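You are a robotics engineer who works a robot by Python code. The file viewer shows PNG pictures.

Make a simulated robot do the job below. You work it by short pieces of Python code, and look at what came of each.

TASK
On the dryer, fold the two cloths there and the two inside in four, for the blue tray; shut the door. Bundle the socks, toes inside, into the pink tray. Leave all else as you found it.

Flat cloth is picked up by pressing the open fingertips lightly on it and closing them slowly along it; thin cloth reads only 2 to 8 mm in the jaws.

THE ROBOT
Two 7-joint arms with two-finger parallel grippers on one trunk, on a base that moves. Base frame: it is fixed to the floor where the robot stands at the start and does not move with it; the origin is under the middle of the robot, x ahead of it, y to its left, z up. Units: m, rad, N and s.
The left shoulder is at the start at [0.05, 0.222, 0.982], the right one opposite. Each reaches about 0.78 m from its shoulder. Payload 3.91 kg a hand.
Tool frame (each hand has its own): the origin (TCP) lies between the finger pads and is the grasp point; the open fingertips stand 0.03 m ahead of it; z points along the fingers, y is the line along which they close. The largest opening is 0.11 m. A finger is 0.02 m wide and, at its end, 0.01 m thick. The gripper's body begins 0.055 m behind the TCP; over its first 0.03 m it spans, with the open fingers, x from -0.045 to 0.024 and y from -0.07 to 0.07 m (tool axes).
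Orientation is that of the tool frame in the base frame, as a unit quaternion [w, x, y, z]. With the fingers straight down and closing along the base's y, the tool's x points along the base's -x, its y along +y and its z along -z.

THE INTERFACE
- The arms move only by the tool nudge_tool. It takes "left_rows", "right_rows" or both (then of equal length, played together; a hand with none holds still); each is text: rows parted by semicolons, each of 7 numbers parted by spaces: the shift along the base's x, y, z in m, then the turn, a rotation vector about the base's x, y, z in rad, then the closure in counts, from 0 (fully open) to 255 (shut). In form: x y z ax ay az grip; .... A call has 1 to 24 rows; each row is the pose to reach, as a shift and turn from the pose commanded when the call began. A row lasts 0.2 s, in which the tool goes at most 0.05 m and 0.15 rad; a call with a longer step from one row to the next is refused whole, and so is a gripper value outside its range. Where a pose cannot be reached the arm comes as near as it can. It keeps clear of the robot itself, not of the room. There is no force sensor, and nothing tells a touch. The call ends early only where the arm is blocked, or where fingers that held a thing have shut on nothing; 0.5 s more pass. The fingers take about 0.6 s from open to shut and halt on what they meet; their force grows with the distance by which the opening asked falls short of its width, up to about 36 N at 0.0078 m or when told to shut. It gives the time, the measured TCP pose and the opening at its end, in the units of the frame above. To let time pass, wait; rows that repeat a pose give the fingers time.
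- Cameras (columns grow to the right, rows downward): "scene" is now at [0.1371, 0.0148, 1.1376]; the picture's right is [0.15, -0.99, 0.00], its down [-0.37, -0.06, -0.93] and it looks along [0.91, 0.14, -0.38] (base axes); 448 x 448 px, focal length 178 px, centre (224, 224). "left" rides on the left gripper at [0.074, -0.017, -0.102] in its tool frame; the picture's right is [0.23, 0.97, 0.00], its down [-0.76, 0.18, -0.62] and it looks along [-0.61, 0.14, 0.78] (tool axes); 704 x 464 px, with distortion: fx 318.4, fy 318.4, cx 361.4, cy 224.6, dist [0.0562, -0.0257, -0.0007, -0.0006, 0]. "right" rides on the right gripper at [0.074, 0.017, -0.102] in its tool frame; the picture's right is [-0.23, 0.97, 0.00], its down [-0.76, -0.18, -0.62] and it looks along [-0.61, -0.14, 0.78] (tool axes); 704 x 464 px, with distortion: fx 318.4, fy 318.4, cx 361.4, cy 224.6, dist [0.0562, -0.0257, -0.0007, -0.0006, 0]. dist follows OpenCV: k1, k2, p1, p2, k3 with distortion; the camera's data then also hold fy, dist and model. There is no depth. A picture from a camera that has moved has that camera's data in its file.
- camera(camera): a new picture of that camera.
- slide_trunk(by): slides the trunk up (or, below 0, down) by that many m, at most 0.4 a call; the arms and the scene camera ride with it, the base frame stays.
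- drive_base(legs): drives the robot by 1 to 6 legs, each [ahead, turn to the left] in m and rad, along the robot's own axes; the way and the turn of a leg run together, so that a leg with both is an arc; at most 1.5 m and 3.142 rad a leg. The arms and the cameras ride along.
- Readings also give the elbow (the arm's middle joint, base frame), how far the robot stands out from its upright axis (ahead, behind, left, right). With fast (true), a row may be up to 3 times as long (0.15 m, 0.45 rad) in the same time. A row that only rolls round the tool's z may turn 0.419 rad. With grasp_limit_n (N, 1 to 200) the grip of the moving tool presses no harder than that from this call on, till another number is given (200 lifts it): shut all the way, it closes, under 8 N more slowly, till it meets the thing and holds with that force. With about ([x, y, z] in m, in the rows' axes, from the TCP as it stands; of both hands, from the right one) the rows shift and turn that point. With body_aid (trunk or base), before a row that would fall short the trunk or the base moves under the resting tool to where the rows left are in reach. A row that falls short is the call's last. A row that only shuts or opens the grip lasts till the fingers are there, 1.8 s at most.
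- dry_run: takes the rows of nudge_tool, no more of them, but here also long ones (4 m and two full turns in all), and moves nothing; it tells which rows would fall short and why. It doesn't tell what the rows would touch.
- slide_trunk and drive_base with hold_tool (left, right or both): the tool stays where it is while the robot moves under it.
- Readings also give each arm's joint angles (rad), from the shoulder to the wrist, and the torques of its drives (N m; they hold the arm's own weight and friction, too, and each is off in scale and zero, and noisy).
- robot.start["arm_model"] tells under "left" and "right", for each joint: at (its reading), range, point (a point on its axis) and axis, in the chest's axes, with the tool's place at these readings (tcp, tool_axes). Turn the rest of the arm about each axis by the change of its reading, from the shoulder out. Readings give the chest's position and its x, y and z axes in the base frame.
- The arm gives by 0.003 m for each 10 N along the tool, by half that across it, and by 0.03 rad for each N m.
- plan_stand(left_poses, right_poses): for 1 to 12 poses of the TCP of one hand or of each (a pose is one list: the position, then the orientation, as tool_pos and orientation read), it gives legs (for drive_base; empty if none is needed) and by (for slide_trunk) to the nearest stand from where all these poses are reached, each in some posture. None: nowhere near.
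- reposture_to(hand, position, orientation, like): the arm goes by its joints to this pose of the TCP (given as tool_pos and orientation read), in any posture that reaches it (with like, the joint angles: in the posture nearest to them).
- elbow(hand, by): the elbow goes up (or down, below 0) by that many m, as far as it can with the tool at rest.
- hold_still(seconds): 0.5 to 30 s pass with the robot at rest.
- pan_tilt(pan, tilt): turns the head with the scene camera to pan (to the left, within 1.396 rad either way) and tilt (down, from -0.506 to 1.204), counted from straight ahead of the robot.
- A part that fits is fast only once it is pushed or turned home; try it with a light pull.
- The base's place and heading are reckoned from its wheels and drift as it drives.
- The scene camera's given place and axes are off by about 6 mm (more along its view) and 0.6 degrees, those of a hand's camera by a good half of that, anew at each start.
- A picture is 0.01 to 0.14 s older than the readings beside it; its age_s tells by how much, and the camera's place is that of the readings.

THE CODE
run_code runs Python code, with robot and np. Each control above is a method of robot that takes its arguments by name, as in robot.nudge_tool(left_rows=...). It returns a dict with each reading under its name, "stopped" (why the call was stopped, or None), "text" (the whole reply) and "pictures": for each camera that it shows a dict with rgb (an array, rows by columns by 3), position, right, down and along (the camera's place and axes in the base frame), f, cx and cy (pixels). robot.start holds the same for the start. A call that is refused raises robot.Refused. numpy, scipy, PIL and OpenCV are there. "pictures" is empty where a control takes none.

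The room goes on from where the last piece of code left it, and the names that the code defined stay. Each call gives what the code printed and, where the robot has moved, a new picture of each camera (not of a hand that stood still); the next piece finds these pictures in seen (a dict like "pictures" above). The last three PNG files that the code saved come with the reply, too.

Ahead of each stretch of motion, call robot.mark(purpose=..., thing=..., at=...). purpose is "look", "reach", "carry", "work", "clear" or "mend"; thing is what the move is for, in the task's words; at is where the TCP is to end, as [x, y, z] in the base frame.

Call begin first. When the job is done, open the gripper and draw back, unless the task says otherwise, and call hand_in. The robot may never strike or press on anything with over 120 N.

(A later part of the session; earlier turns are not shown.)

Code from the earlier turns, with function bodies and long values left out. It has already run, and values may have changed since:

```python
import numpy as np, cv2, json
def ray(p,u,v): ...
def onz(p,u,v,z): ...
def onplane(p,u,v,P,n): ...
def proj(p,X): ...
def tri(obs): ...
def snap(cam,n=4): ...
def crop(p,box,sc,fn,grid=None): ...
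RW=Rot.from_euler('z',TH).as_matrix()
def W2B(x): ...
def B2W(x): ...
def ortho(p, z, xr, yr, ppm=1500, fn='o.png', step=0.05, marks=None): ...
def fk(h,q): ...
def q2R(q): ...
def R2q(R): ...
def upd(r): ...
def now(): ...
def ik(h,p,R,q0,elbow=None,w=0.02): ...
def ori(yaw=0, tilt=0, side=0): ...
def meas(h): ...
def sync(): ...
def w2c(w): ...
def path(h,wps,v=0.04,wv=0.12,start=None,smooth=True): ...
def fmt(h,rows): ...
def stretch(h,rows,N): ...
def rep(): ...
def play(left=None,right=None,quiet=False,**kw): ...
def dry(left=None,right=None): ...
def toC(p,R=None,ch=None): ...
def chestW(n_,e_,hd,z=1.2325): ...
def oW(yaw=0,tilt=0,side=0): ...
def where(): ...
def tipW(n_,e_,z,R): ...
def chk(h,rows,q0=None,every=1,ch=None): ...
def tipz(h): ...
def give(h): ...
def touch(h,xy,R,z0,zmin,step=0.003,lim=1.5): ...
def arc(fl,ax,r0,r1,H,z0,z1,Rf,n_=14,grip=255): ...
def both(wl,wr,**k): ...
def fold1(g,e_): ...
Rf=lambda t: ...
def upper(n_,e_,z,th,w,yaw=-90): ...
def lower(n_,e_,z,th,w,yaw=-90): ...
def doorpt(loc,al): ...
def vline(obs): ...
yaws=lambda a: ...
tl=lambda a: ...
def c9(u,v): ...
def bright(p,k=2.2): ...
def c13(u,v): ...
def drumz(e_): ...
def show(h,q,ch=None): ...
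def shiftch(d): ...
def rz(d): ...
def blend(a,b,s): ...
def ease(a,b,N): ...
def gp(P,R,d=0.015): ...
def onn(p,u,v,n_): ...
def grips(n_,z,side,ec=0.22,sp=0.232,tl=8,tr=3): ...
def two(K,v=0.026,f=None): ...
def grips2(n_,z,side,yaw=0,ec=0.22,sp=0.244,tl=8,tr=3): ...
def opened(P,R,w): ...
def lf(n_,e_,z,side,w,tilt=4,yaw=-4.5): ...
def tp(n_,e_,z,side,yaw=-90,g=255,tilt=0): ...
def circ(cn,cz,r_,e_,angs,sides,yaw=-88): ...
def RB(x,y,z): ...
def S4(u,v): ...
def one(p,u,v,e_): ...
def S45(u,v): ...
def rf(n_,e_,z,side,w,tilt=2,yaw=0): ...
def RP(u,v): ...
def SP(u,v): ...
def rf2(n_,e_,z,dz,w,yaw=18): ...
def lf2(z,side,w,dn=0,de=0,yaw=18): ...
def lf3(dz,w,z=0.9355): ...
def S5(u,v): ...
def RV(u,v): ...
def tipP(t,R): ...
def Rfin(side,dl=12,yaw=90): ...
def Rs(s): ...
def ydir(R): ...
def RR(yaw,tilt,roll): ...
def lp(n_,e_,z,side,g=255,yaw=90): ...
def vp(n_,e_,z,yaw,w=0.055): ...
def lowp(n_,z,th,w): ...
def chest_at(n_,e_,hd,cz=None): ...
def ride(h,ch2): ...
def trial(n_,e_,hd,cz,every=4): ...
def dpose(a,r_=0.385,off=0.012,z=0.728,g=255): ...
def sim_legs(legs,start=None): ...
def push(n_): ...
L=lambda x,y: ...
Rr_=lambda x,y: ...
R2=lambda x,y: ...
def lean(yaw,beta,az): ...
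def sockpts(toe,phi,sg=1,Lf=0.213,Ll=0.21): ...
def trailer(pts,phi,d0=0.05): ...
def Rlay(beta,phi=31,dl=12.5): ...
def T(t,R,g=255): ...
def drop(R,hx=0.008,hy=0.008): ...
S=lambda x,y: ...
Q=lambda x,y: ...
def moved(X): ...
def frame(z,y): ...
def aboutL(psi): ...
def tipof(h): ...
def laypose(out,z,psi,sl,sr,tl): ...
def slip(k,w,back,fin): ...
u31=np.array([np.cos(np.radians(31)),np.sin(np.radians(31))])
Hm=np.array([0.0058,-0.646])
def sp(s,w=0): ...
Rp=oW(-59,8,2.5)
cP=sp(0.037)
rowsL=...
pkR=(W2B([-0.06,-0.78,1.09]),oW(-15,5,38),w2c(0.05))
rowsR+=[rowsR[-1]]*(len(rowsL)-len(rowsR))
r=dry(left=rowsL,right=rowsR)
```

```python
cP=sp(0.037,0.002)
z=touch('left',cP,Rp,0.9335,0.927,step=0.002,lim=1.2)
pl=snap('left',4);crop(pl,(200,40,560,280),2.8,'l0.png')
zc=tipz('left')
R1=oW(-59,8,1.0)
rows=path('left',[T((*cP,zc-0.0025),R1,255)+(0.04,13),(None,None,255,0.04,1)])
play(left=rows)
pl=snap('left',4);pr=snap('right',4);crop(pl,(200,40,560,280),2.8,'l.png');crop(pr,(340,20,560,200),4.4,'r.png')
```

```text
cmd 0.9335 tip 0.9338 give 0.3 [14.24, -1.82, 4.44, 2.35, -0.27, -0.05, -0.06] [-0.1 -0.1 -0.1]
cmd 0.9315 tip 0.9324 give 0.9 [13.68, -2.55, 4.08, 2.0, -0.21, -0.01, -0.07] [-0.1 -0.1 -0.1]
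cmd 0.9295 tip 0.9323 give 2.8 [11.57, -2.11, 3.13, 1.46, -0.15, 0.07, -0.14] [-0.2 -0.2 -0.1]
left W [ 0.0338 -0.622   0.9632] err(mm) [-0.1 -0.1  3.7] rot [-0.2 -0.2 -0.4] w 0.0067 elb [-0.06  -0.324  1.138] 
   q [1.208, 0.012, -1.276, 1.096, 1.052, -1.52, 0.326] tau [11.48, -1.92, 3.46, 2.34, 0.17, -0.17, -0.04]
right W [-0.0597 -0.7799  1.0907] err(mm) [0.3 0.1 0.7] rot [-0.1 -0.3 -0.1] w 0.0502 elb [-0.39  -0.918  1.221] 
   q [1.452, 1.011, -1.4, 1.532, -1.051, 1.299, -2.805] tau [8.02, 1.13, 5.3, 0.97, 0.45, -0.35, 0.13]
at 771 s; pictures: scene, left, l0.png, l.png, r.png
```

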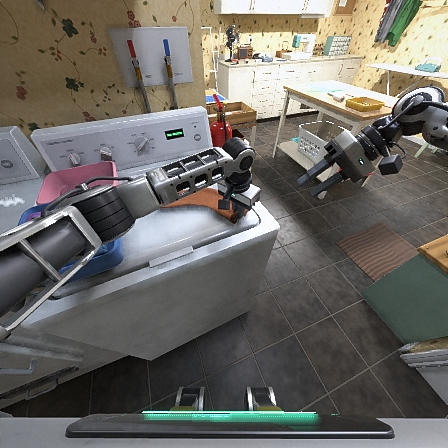

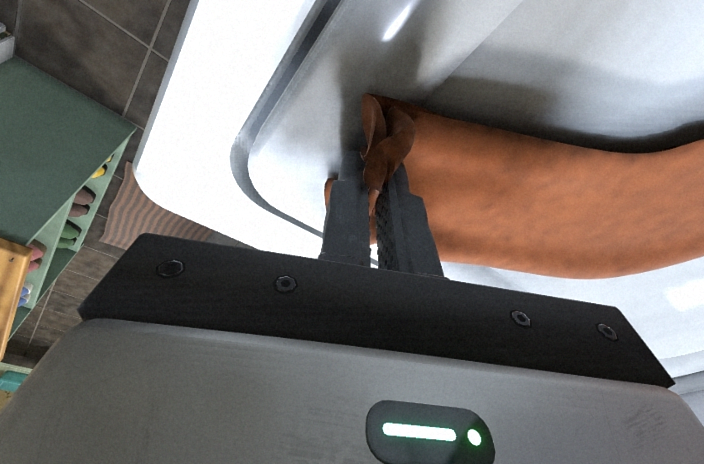

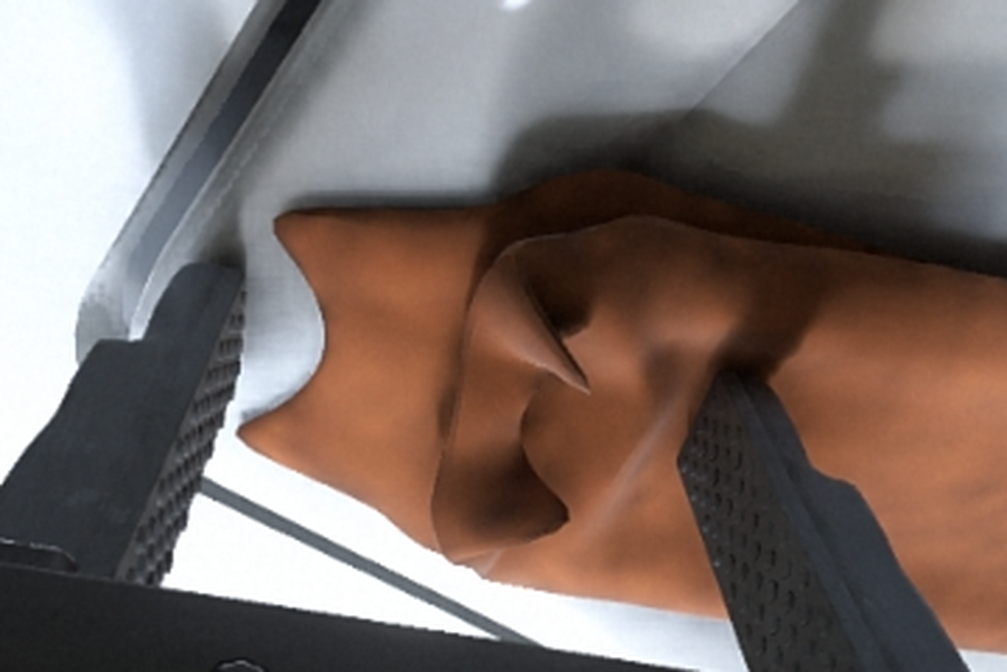

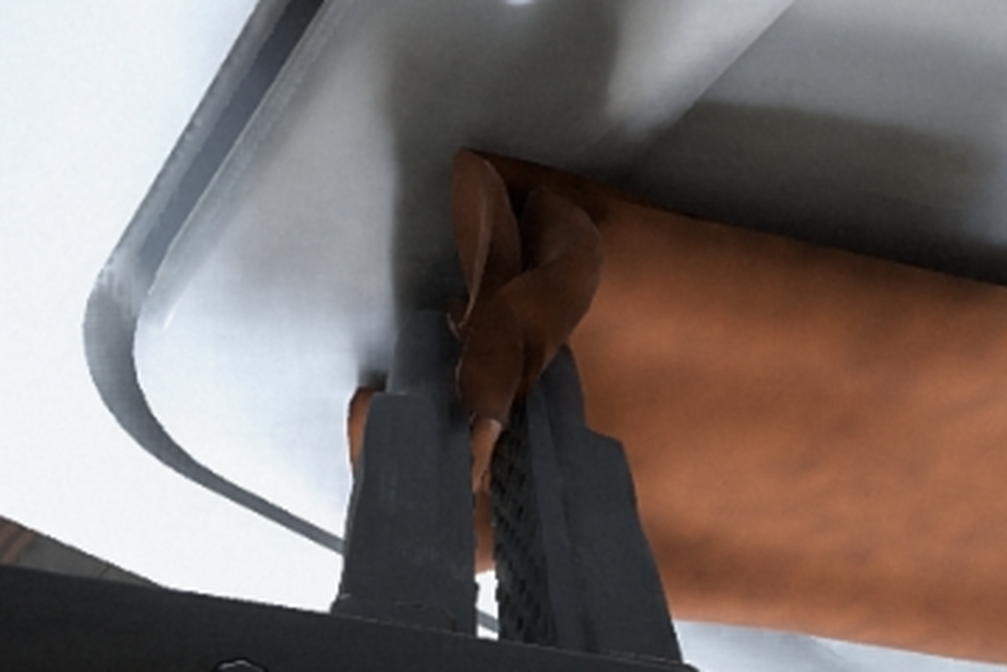

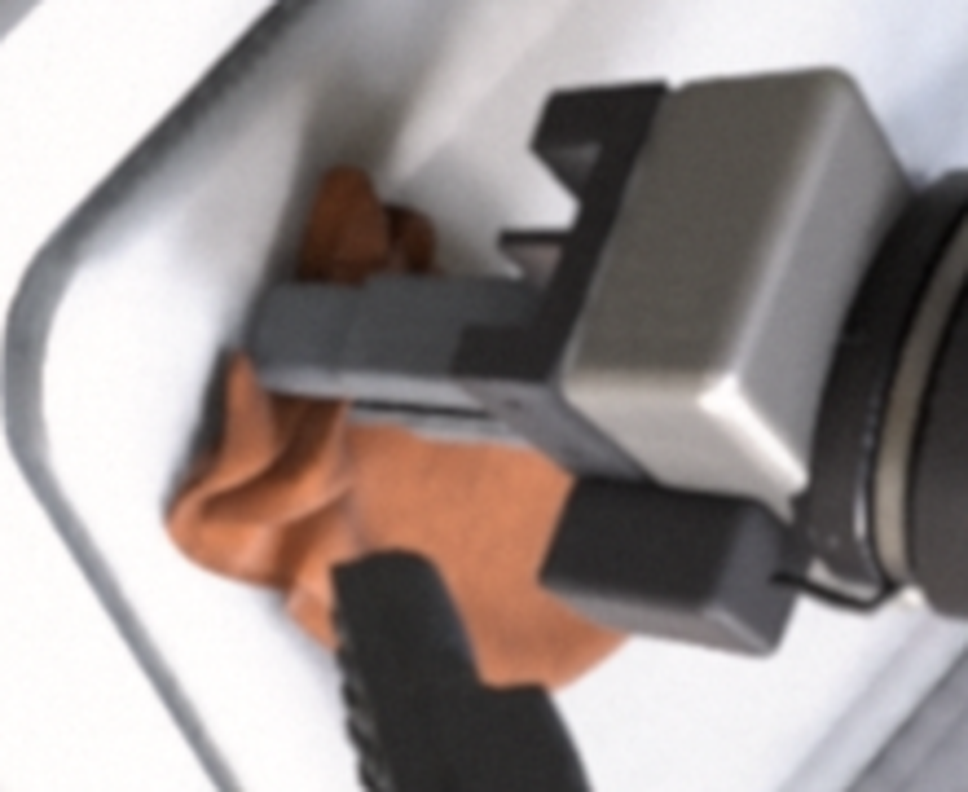

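```python
def fp(s,z,side,tilt,w=0.002,g=255,yaw=-59): return T((*sp(s,w),z),oW(yaw,tilt,side),g)
K=[fp(0.04,0.95,0,9),fp(0.052,0.975,-6,12),fp(0.075,0.989,-16,16),fp(0.10,0.983,-26,20),fp(0.12,0.966,-33,22),fp(0.126,0.952,-35,22)]
rows=path('left',K,v=0.011,wv=0.08)
chk('left',rows,every=4)
r=dry(left=rows)
if 'every row' in r['text']:
    robot.mark(purpose='work',thing='socks',at=[float(v) for v in rows[-1][0]])
    play(left=rows)
    ps=snap('scene',6);pl=snap('left',4);pr=snap('right',4);crop(pr,(340,20,560,200),4.4,'r.png')
    ortho(ps,0.935,(-0.08,0.42),(-0.76,-0.22),1700,'o.png',0.05);
```

```text
0 [ 0.035 -0.621  0.97 ] [ 1.21  0.02 -1.26  1.11  1.06 -1.52  0.33] err 0.0000 0.000 elb [-0.06 -0.32  1.14]
4 [ 0.049 -0.611  1.004] [ 1.23  0.11 -1.17  1.17  1.15 -1.52  0.26] err 0.0000 0.000 elb [-0.05 -0.3   1.15]
8 [ 0.08  -0.589  1.014] [ 1.19  0.19 -1.02  1.08  1.33 -1.46  0.  ] err 0.0000 0.000 elb [-0.04 -0.27  1.14]
12 [ 0.11  -0.57   0.996] [ 1.16  0.18 -0.91  0.82  1.49 -1.46 -0.33] err 0.0000 0.000 elb [-0.05 -0.27  1.13]
15 [ 0.123 -0.563  0.975] [ 1.18  0.12 -0.88  0.57  1.54 -1.47 -0.53] err 0.0000 0.000 elb [-0.05 -0.29  1.14]
every row is in reach
left W [ 0.1224 -0.5624  0.9749] err(mm) [-0.4  0.2  0.1] rot [-0.1 -0.1 -0.1] w 0.0062 elb [-0.05  -0.289  1.136] 
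   q [1.176, 0.119, -0.864, 0.579, 1.524, -1.478, -0.525] tau [16.04, -0.46, 2.86, 4.0, 0.42, -0.12, 0.03]
right W [-0.0595 -0.78    1.0906] err(mm) [0.5 0.  0.6] rot [-0.1 -0.1 -0.2] w 0.0502 elb [-0.39  -0.918  1.221] 
   q [1.452, 1.011, -1.4, 1.532, -1.051, 1.299, -2.805] tau [7.88, 1.03, 5.28, 0.85, 0.46, -0.35, 0.13]
at 775 s; pictures: scene, left, r.png, o.png
```

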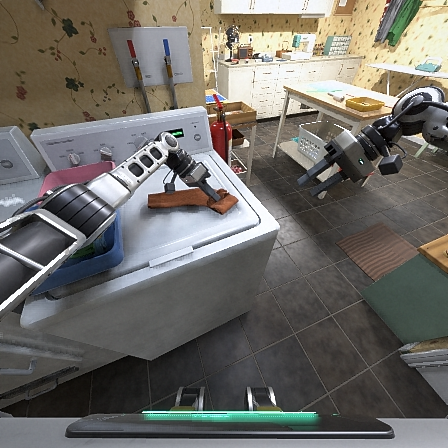

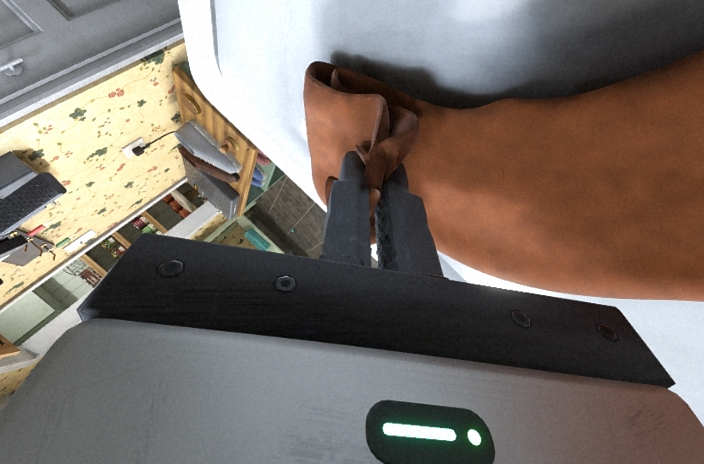

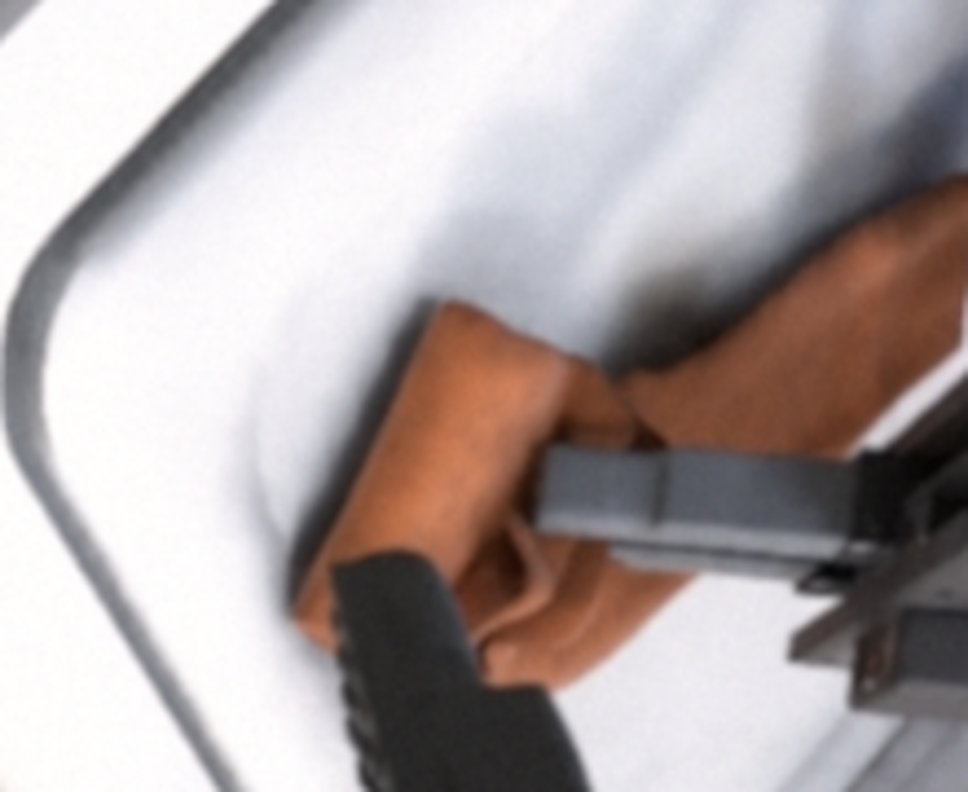

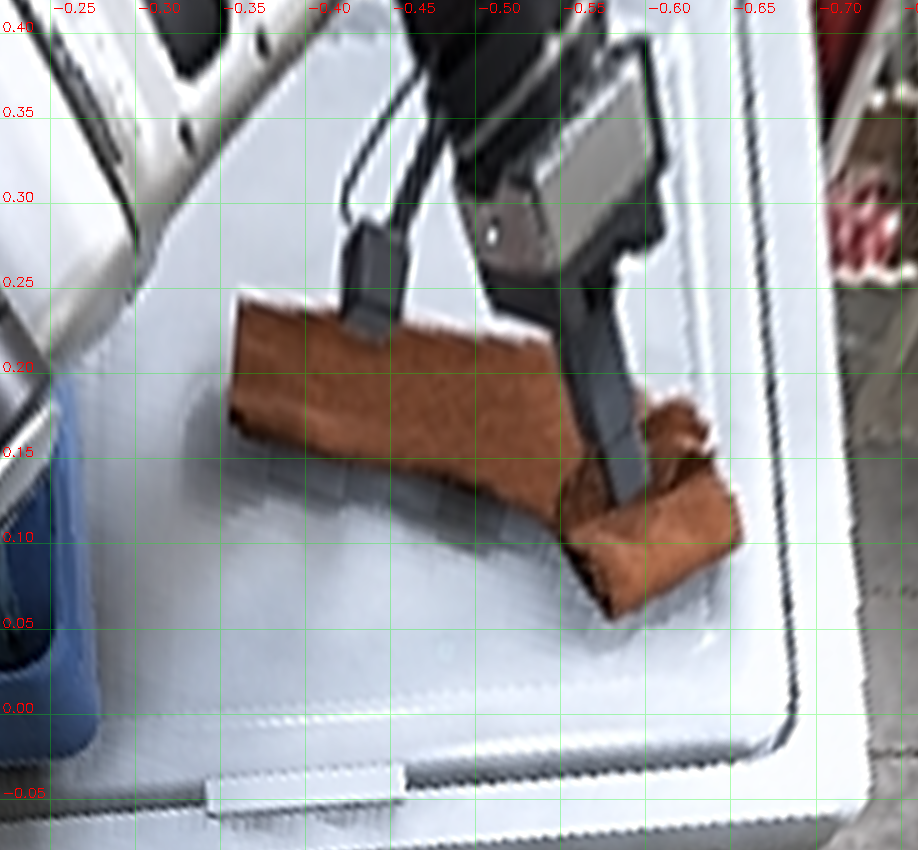

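```python
a=fp(0.131,0.947,-37,21)
rows=path('left',[a],v=0.005)
P,R,_=a;w=0.024;Po=P-R[:,1]*(w-0.0062)/2;g_=w2c(w);fw=RW@np.array([*u31,0])
bk=-R[:,2]
K=[(Po,R,g_,0.004,3),(Po,R,g_,0.03,1),(Po+0.016*bk+0.01*fw,R,g_,0.007),(Po+0.04*bk+0.014*fw,oW(-59,21,-28),g_,0.012),fp(0.125,1.01,-10,16,g=w2c(0.05))]
rows2=path('left',K,v=0.02,start=rows[-1])
chk('left',rows+rows2,every=3)
r=dry(left=rows+rows2)
if 'every row' in r['text']:
    play(left=rows,quiet=True)
    robot.mark(purpose='clear',thing='socks',at=[float(v) for v in rows2[-1][0]])
    play(left=rows2)
    ps=snap('scene',6);pl=snap('left',4);pr=snap('right',4);crop(pr,(340,20,560,200),4.4,'r.png')
    ortho(ps,0.94,(-0.02,0.30),(-0.72,-0.30),2200,'o.png',0.02);
    ortho(pl,0.94,(0.0,0.24),(-0.70,-0.46),3800,'o2.png',0.02);
```

```text
0 [ 0.125 -0.561  0.972] [ 1.2   0.08 -0.86  0.47  1.53 -1.49 -0.58] err 0.0000 0.000 elb [-0.05 -0.3   1.14]
3 [ 0.123 -0.562  0.973] [ 1.21  0.07 -0.85  0.44  1.54 -1.51 -0.59] err 0.0000 0.000 elb [-0.05 -0.3   1.15]
6 [ 0.125 -0.559  0.977] [ 1.21  0.09 -0.85  0.46  1.54 -1.52 -0.58] err 0.0000 0.000 elb [-0.05 -0.3   1.15]
9 [ 0.135 -0.548  0.986] [ 1.26  0.08 -0.85  0.38  1.55 -1.55 -0.63] err 0.0000 0.000 elb [-0.05 -0.3   1.16]
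12 [ 0.148 -0.533  1.004] [ 1.22  0.21 -0.89  0.71  1.47 -1.5  -0.43] err 0.0000 0.000 elb [-0.04 -0.26  1.15]
15 [ 0.121 -0.561  1.03 ] [ 1.24  0.22 -1.    1.01  1.29 -1.5  -0.07] err 0.0000 0.000 elb [-0.04 -0.26  1.15]
16 [ 0.112 -0.57   1.038] [ 1.27  0.2  -1.04  1.07  1.23 -1.52  0.03] err 0.0000 0.000 elb [-0.04 -0.27  1.16]
every row is in reach
left W [ 0.112  -0.5697  1.0383] err(mm) [-0.2  0.5 -0.1] rot [-0.  -0.4  0.3] w 0.0502 elb [-0.035 -0.267  1.164] 
   q [1.281, 0.215, -1.077, 1.075, 1.26, -1.506, 0.045] tau [15.64, -0.31, 4.7, 2.05, 0.09, 0.23, -0.15]
right W [-0.0596 -0.7801  1.0904] err(mm) [ 0.4 -0.1  0.4] rot [ 0.  -0.2 -0.2] w 0.0502 elb [-0.39  -0.918  1.221] 
   q [1.452, 1.011, -1.401, 1.532, -1.051, 1.299, -2.805] tau [8.07, 1.2, 5.26, 1.08, 0.47, -0.37, 0.14]
at 779 s; pictures: scene, left, r.png, o.png, o2.png
```

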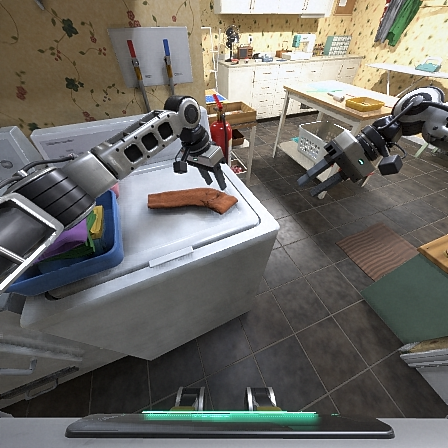

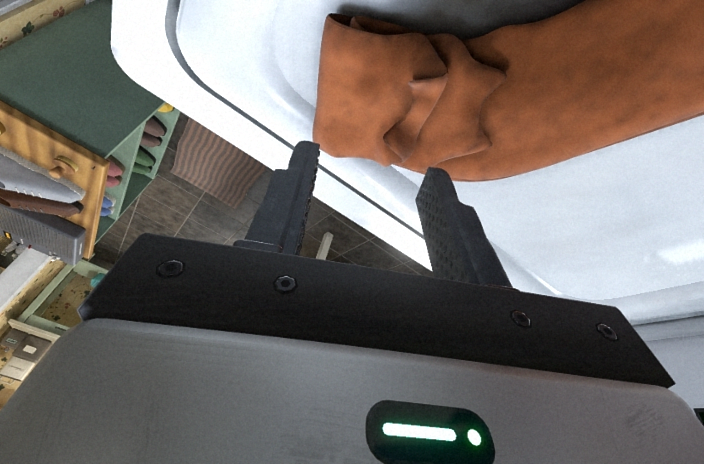

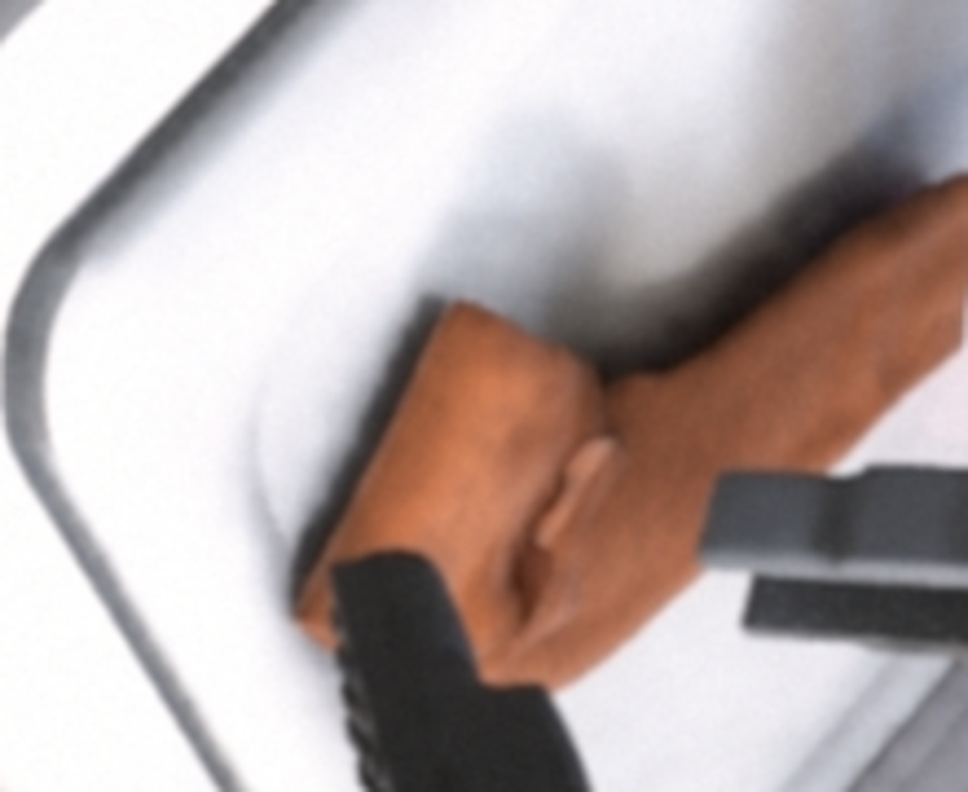

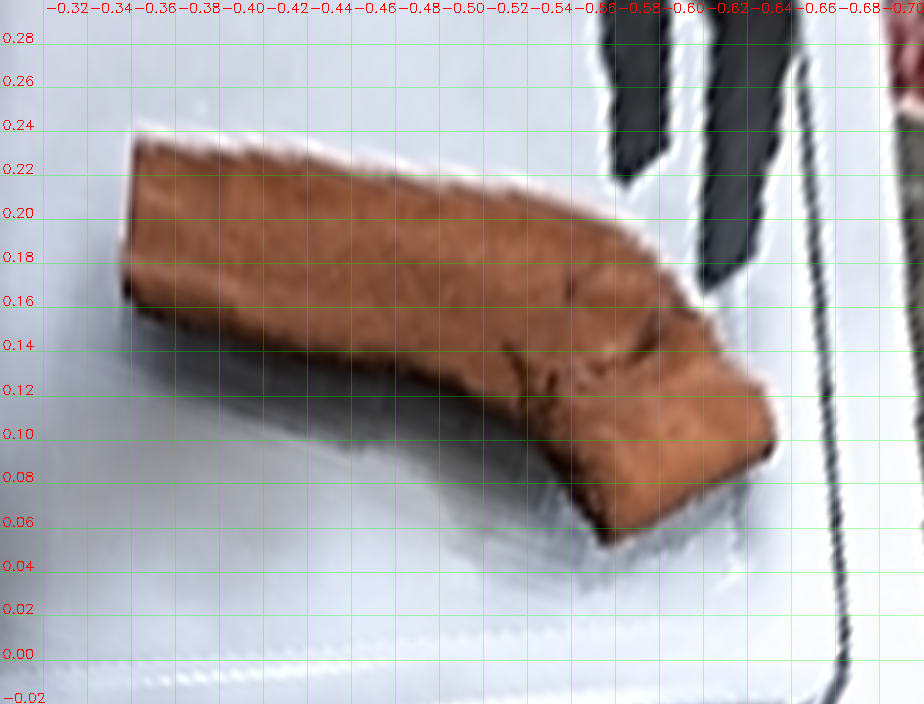

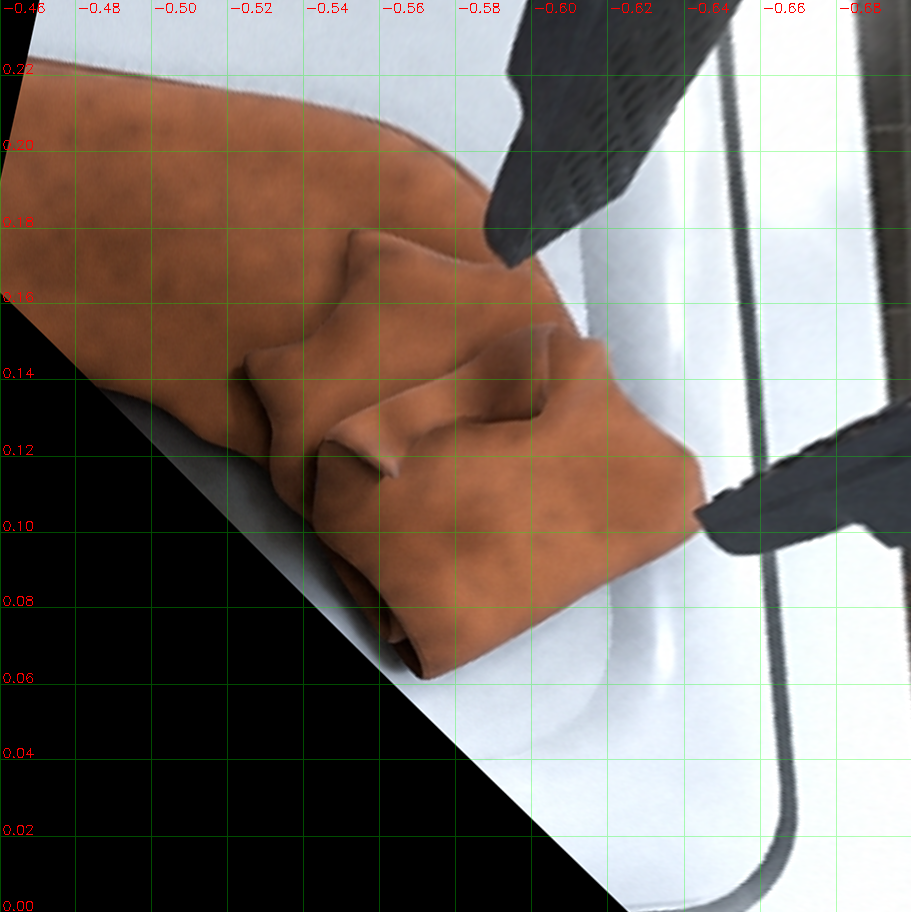

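```python
u29=np.array([np.cos(np.radians(29.5)),np.sin(np.radians(29.5))])
E2=np.array([0.078,-0.610]);cP=E2+0.0175*u29
Rp=oW(-60.5,9,6.5)
rows=path('left',[T((*cP,0.975),Rp,w2c(0.046)),(*T((*cP,0.95),Rp,w2c(0.046)),0.015)],v=0.022)
robot.mark(purpose='reach',thing='socks',at=[float(v) for v in T((*cP,0.934),Rp)[0]])
play(left=rows,quiet=True)
z=touch('left',cP,Rp,0.9345,0.928,step=0.002,lim=1.2)
pl=snap('left',4);crop(pl,(200,40,560,280),2.8,'l0.png')
```

```text
cmd 0.9345 tip 0.9357 give 1.2 [13.94, -1.94, 3.4, 2.12, -0.26, 0.04, -0.08] [-0.  -0.1 -0.1]
cmd 0.9325 tip 0.9348 give 2.3 [13.21, -2.13, 3.02, 1.65, -0.18, 0.1, -0.13] [ 0.  -0.2 -0.1]
at 782 s; pictures: scene, left, l0.png
```

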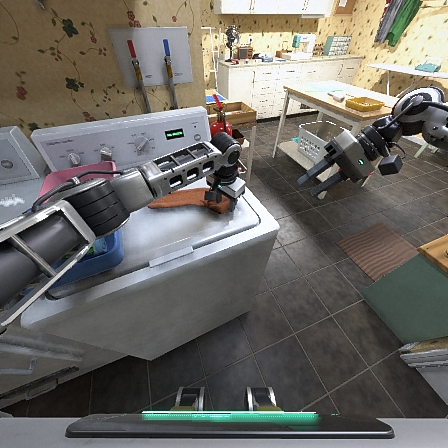

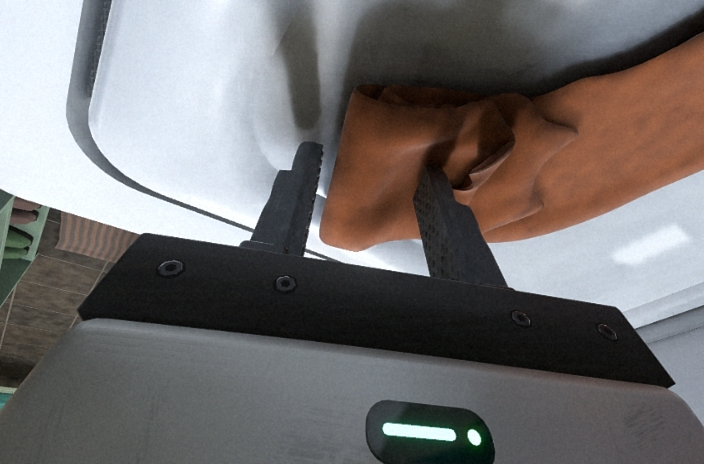

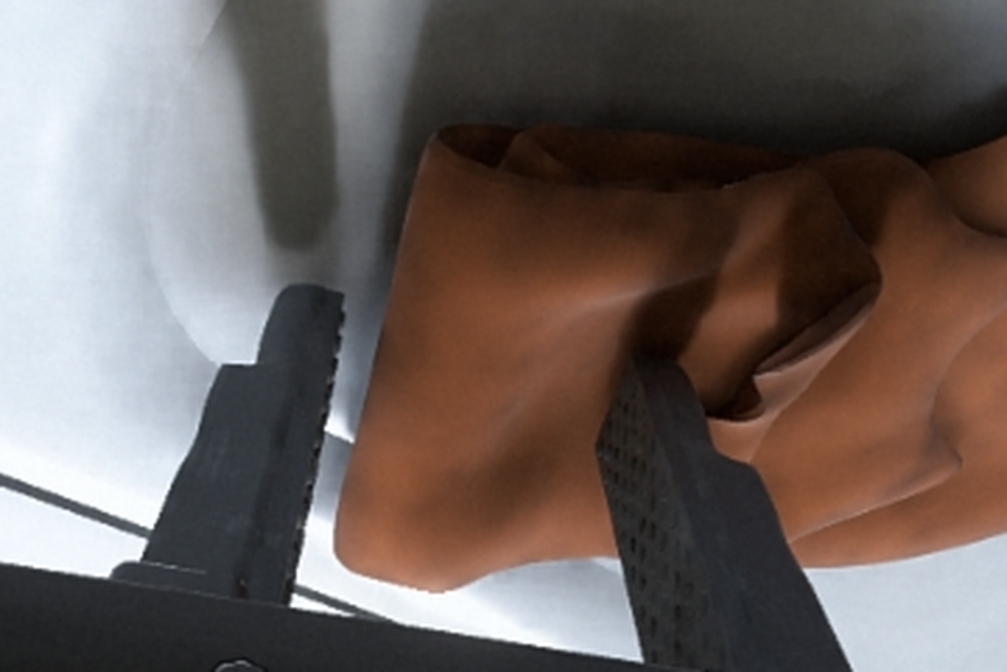

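```python
rows=[]
for w,sd in [(0.042,7),(0.038,7.5),(0.034,8.5),(0.03,9.5),(0.026,10.5),(0.022,12),(0.018,13),(0.014,14),(0.008,14),(0.0,14),(0.0,14)]:
    rows.append(T((*cP,0.9328),oW(-60.5,9,sd),w2c(w)))
play(left=rows)
pl=snap('left',4);pr=snap('right',4);crop(pl,(200,40,560,280),2.8,'l.png');crop(pr,(340,20,560,200),4.4,'r.png')
ps=snap('scene',6);ortho(ps,0.935,(-0.02,0.30),(-0.72,-0.30),2200,'o.png',0.02);
```

```text
left W [ 0.0848 -0.6013  0.9648] err(mm) [ 0.1 -0.3  3.2] rot [ 0.1 -0.1 -0.1] w 0.0065 elb [-0.057 -0.325  1.15 ] 
   q [1.251, 0.016, -1.349, 1.033, 0.906, -1.506, 0.297] tau [12.18, -2.13, 3.59, 1.88, 0.07, 0.02, -0.14]
right W [-0.0599 -0.7799  1.0908] err(mm) [0.1 0.1 0.8] rot [-0.1 -0.3 -0.1] w 0.0502 elb [-0.39  -0.918  1.221] 
   q [1.452, 1.011, -1.4, 1.532, -1.051, 1.299, -2.805] tau [8.1, 1.15, 5.28, 0.95, 0.44, -0.36, 0.16]
at 786 s; pictures: scene, left, l.png, r.png, o.png
```

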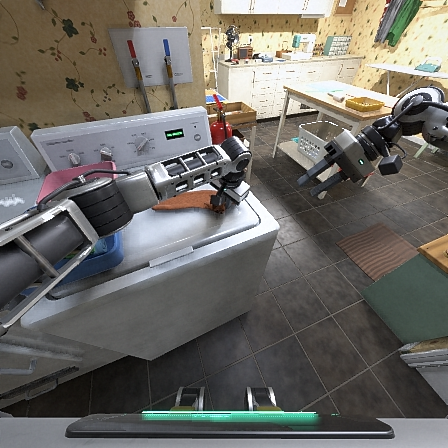

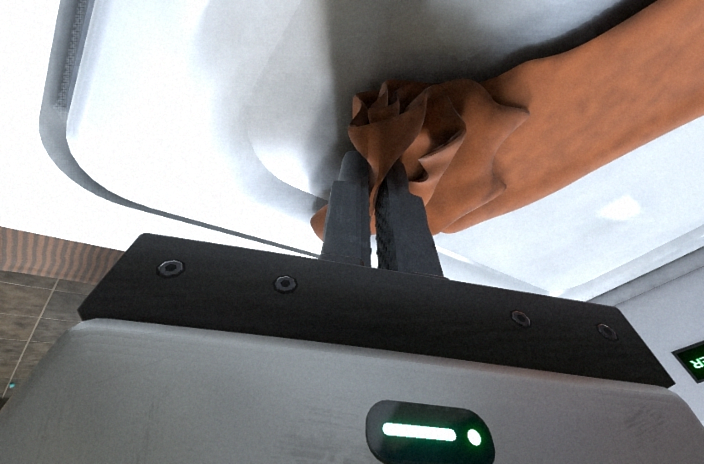

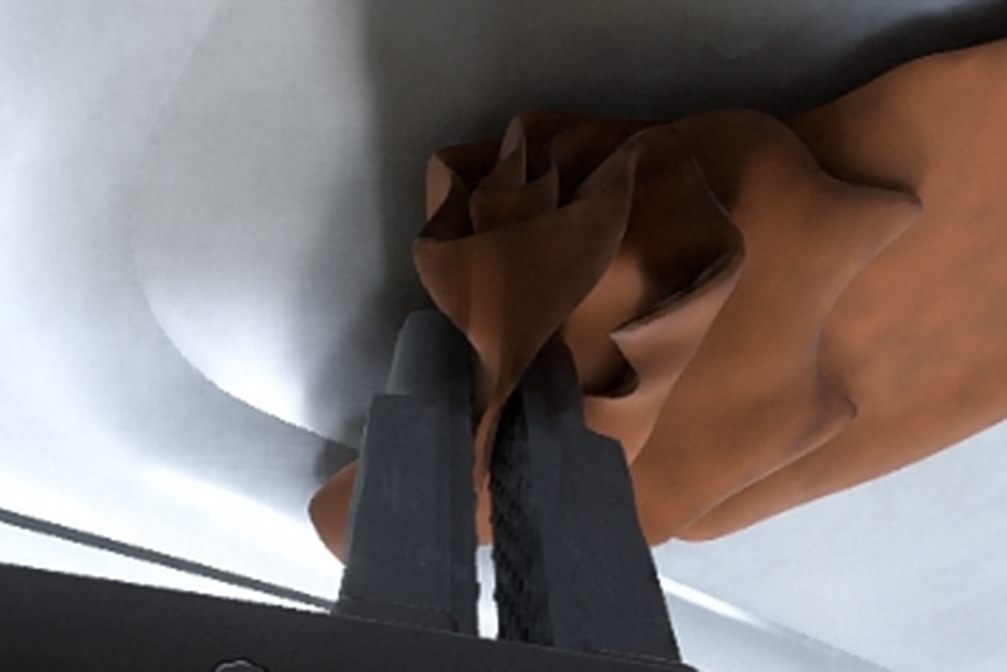

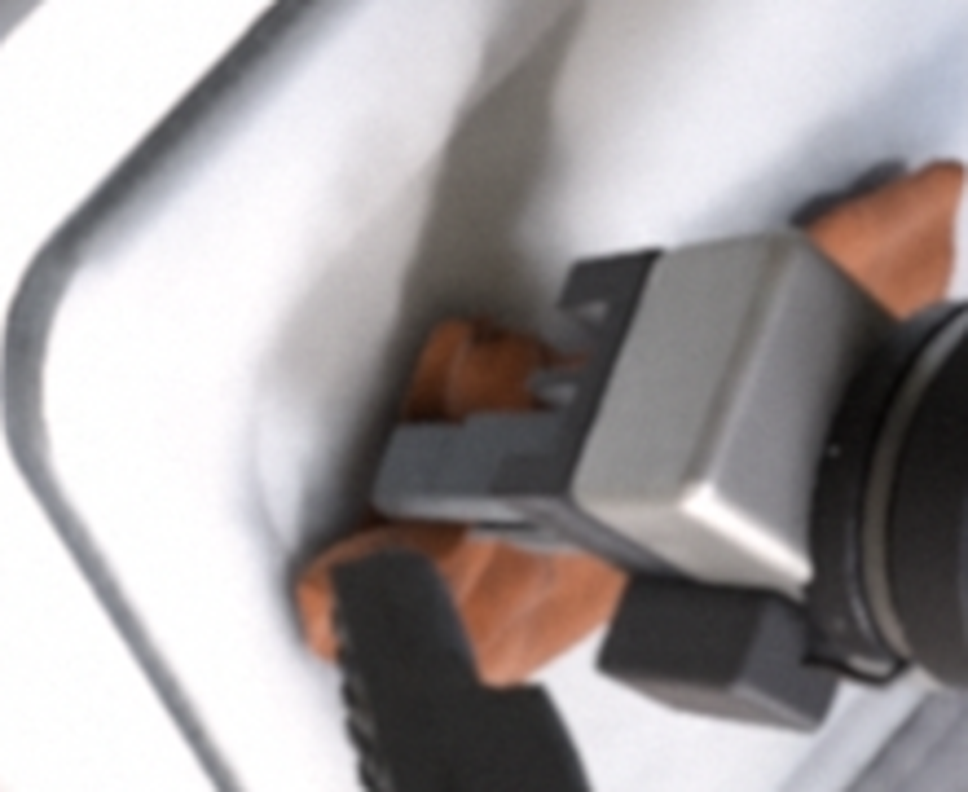

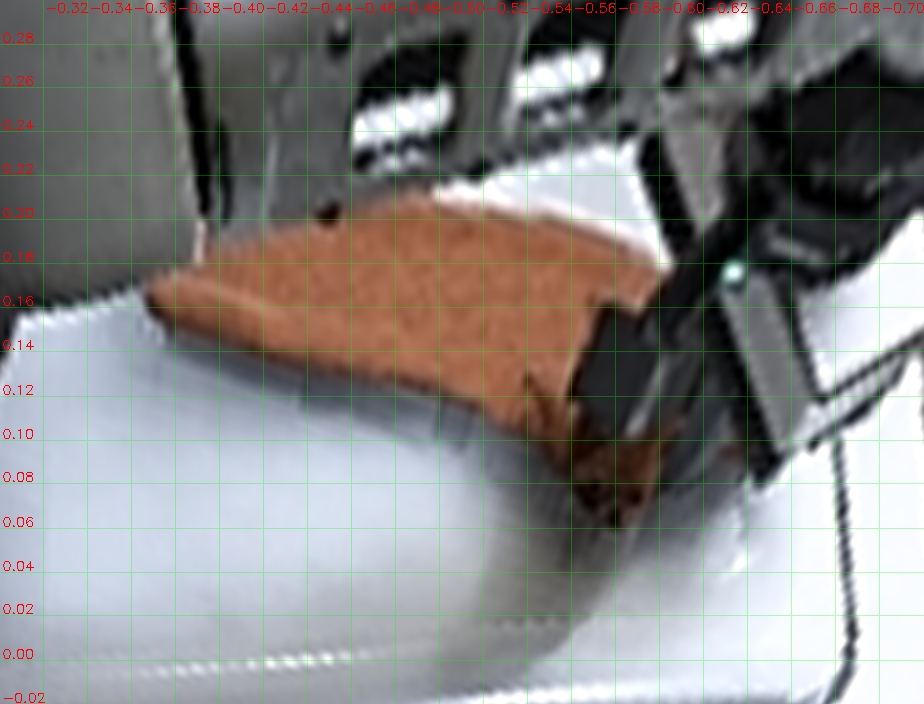

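```python
K=[T((*(cP+0.002*u29),0.952),oW(-59,10,8)),T((0.105,-0.592,0.977),oW(-52,13,-2)),T((0.124,-0.572,0.995),oW(-40,16,-12)),T((0.14,-0.548,0.998),oW(-28,17,-20))]
rows=path('left',K,v=0.011,wv=0.08)
robot.mark(purpose='work',thing='socks',at=[float(v) for v in T((0.158,-0.505,0.956),oW(-11,15,-35))[0]])
play(left=rows)
pl=snap('left',4);pr=snap('right',4);crop(pl,(200,0,560,280),2.8,'l.png');crop(pr,(340,20,560,200),4.4,'r.png')
ps=snap('scene',6);crop(ps,(140,150,260,230),8,'s.png')
```

```text
left W [ 0.1372 -0.5348  1.0252] err(mm) [-0.4  0.3  0.2] rot [ 0.1 -0.1 -0.3] w 0.0062 elb [-0.038 -0.221  1.136] 
   q [1.166, 0.358, -0.983, 1.216, 1.206, -1.389, 0.485] tau [15.69, -0.18, 5.24, 2.72, -0.02, 0.39, -0.02]
right W [-0.0595 -0.7802  1.0905] err(mm) [ 0.5 -0.2  0.5] rot [ 0.  -0.2 -0.2] w 0.0502 elb [-0.39  -0.918  1.221] 
   q [1.452, 1.011, -1.4, 1.532, -1.051, 1.299, -2.805] tau [8.02, 1.04, 5.28, 0.91, 0.43, -0.36, 0.13]
at 789 s; pictures: scene, left, l.png, r.png, s.png
```

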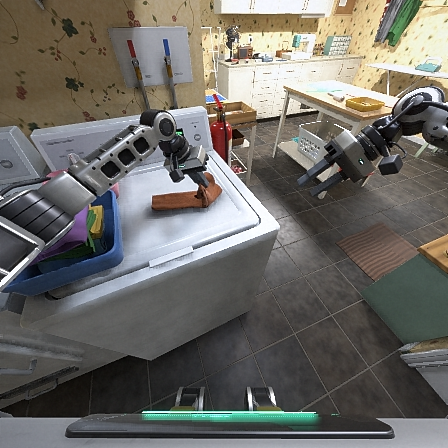

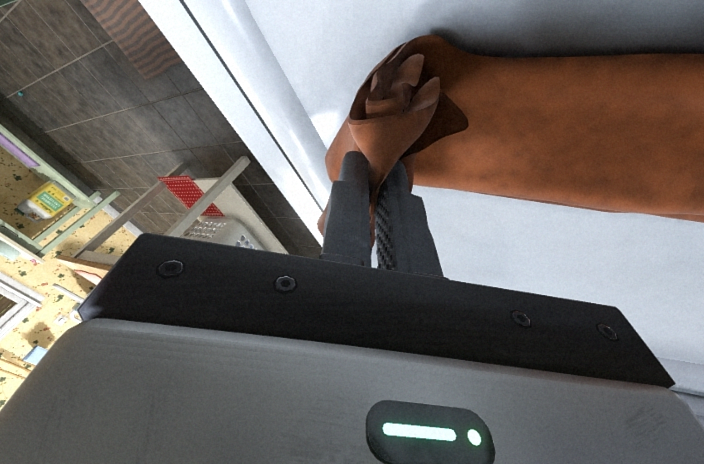

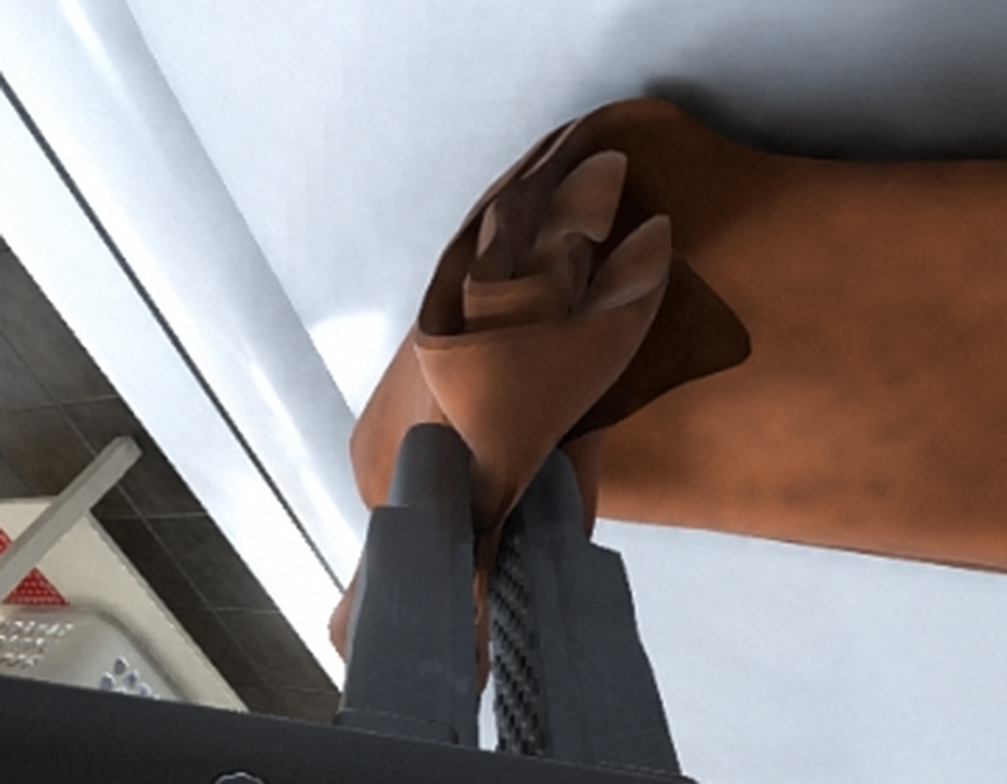

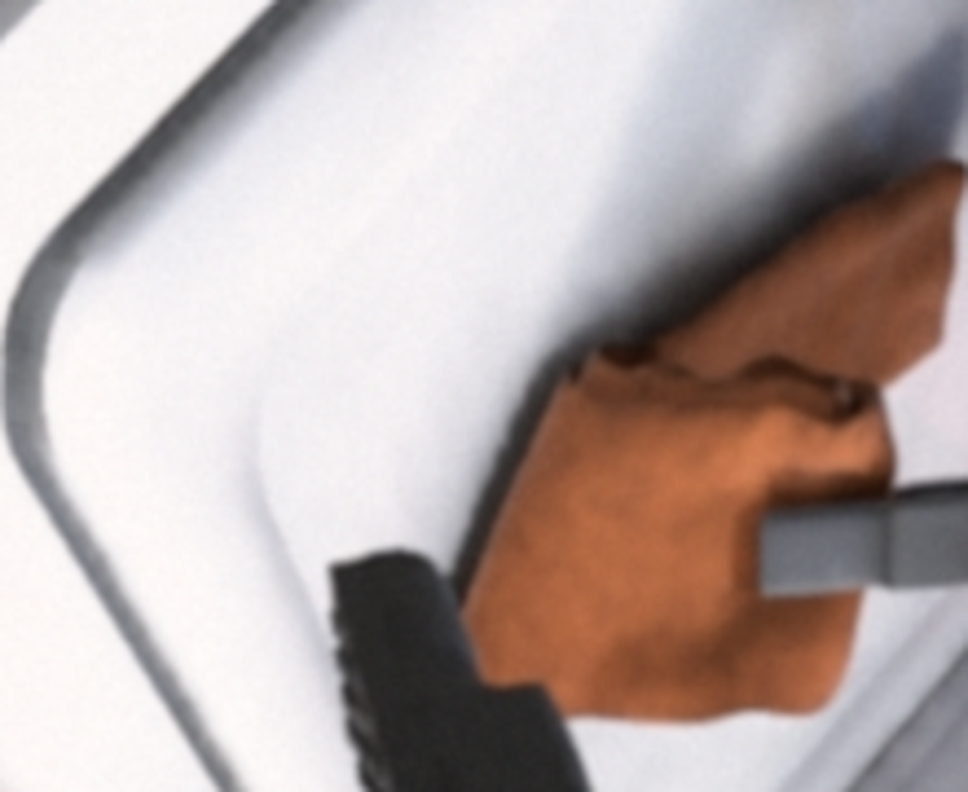

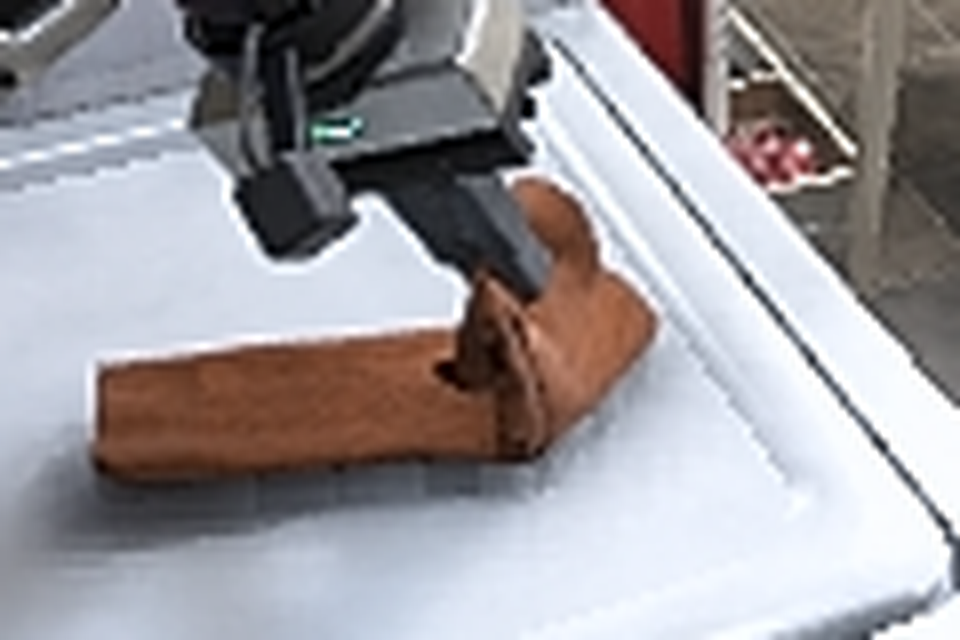

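```python
K=[T((0.152,-0.522,0.99),oW(-19,16,-28)),T((0.16,-0.50,0.972),oW(-14,14,-34)),T((0.162,-0.493,0.954),oW(-12,12,-37))]
rows=path('left',K,v=0.01,wv=0.08)
play(left=rows)
pl=snap('left',4);pr=snap('right',4);crop(pl,(200,0,560,280),2.8,'l.png');crop(pr,(400,20,620,200),4.4,'r.png')
ps=snap('scene',6);crop(ps,(140,150,260,230),8,'s.png')
```

```text
left W [ 0.1614 -0.4741  0.9776] err(mm) [0.5 0.2 0.2] rot [ 0.3 -0.1 -0.2] w 0.0062 elb [-0.061 -0.167  1.095] 
   q [0.955, 0.504, -0.805, 1.192, 1.374, -1.23, 0.447] tau [13.82, 1.54, 4.61, 3.25, 0.3, 0.34, 0.08]
right W [-0.0596 -0.7801  1.0905] err(mm) [ 0.4 -0.1  0.5] rot [ 0.  -0.2 -0.2] w 0.0502 elb [-0.39  -0.918  1.221] 
   q [1.452, 1.011, -1.4, 1.532, -1.051, 1.299, -2.805] tau [8.01, 1.02, 5.26, 0.98, 0.45, -0.35, 0.14]
at 792 s; pictures: scene, left, l.png, r.png, s.png
```

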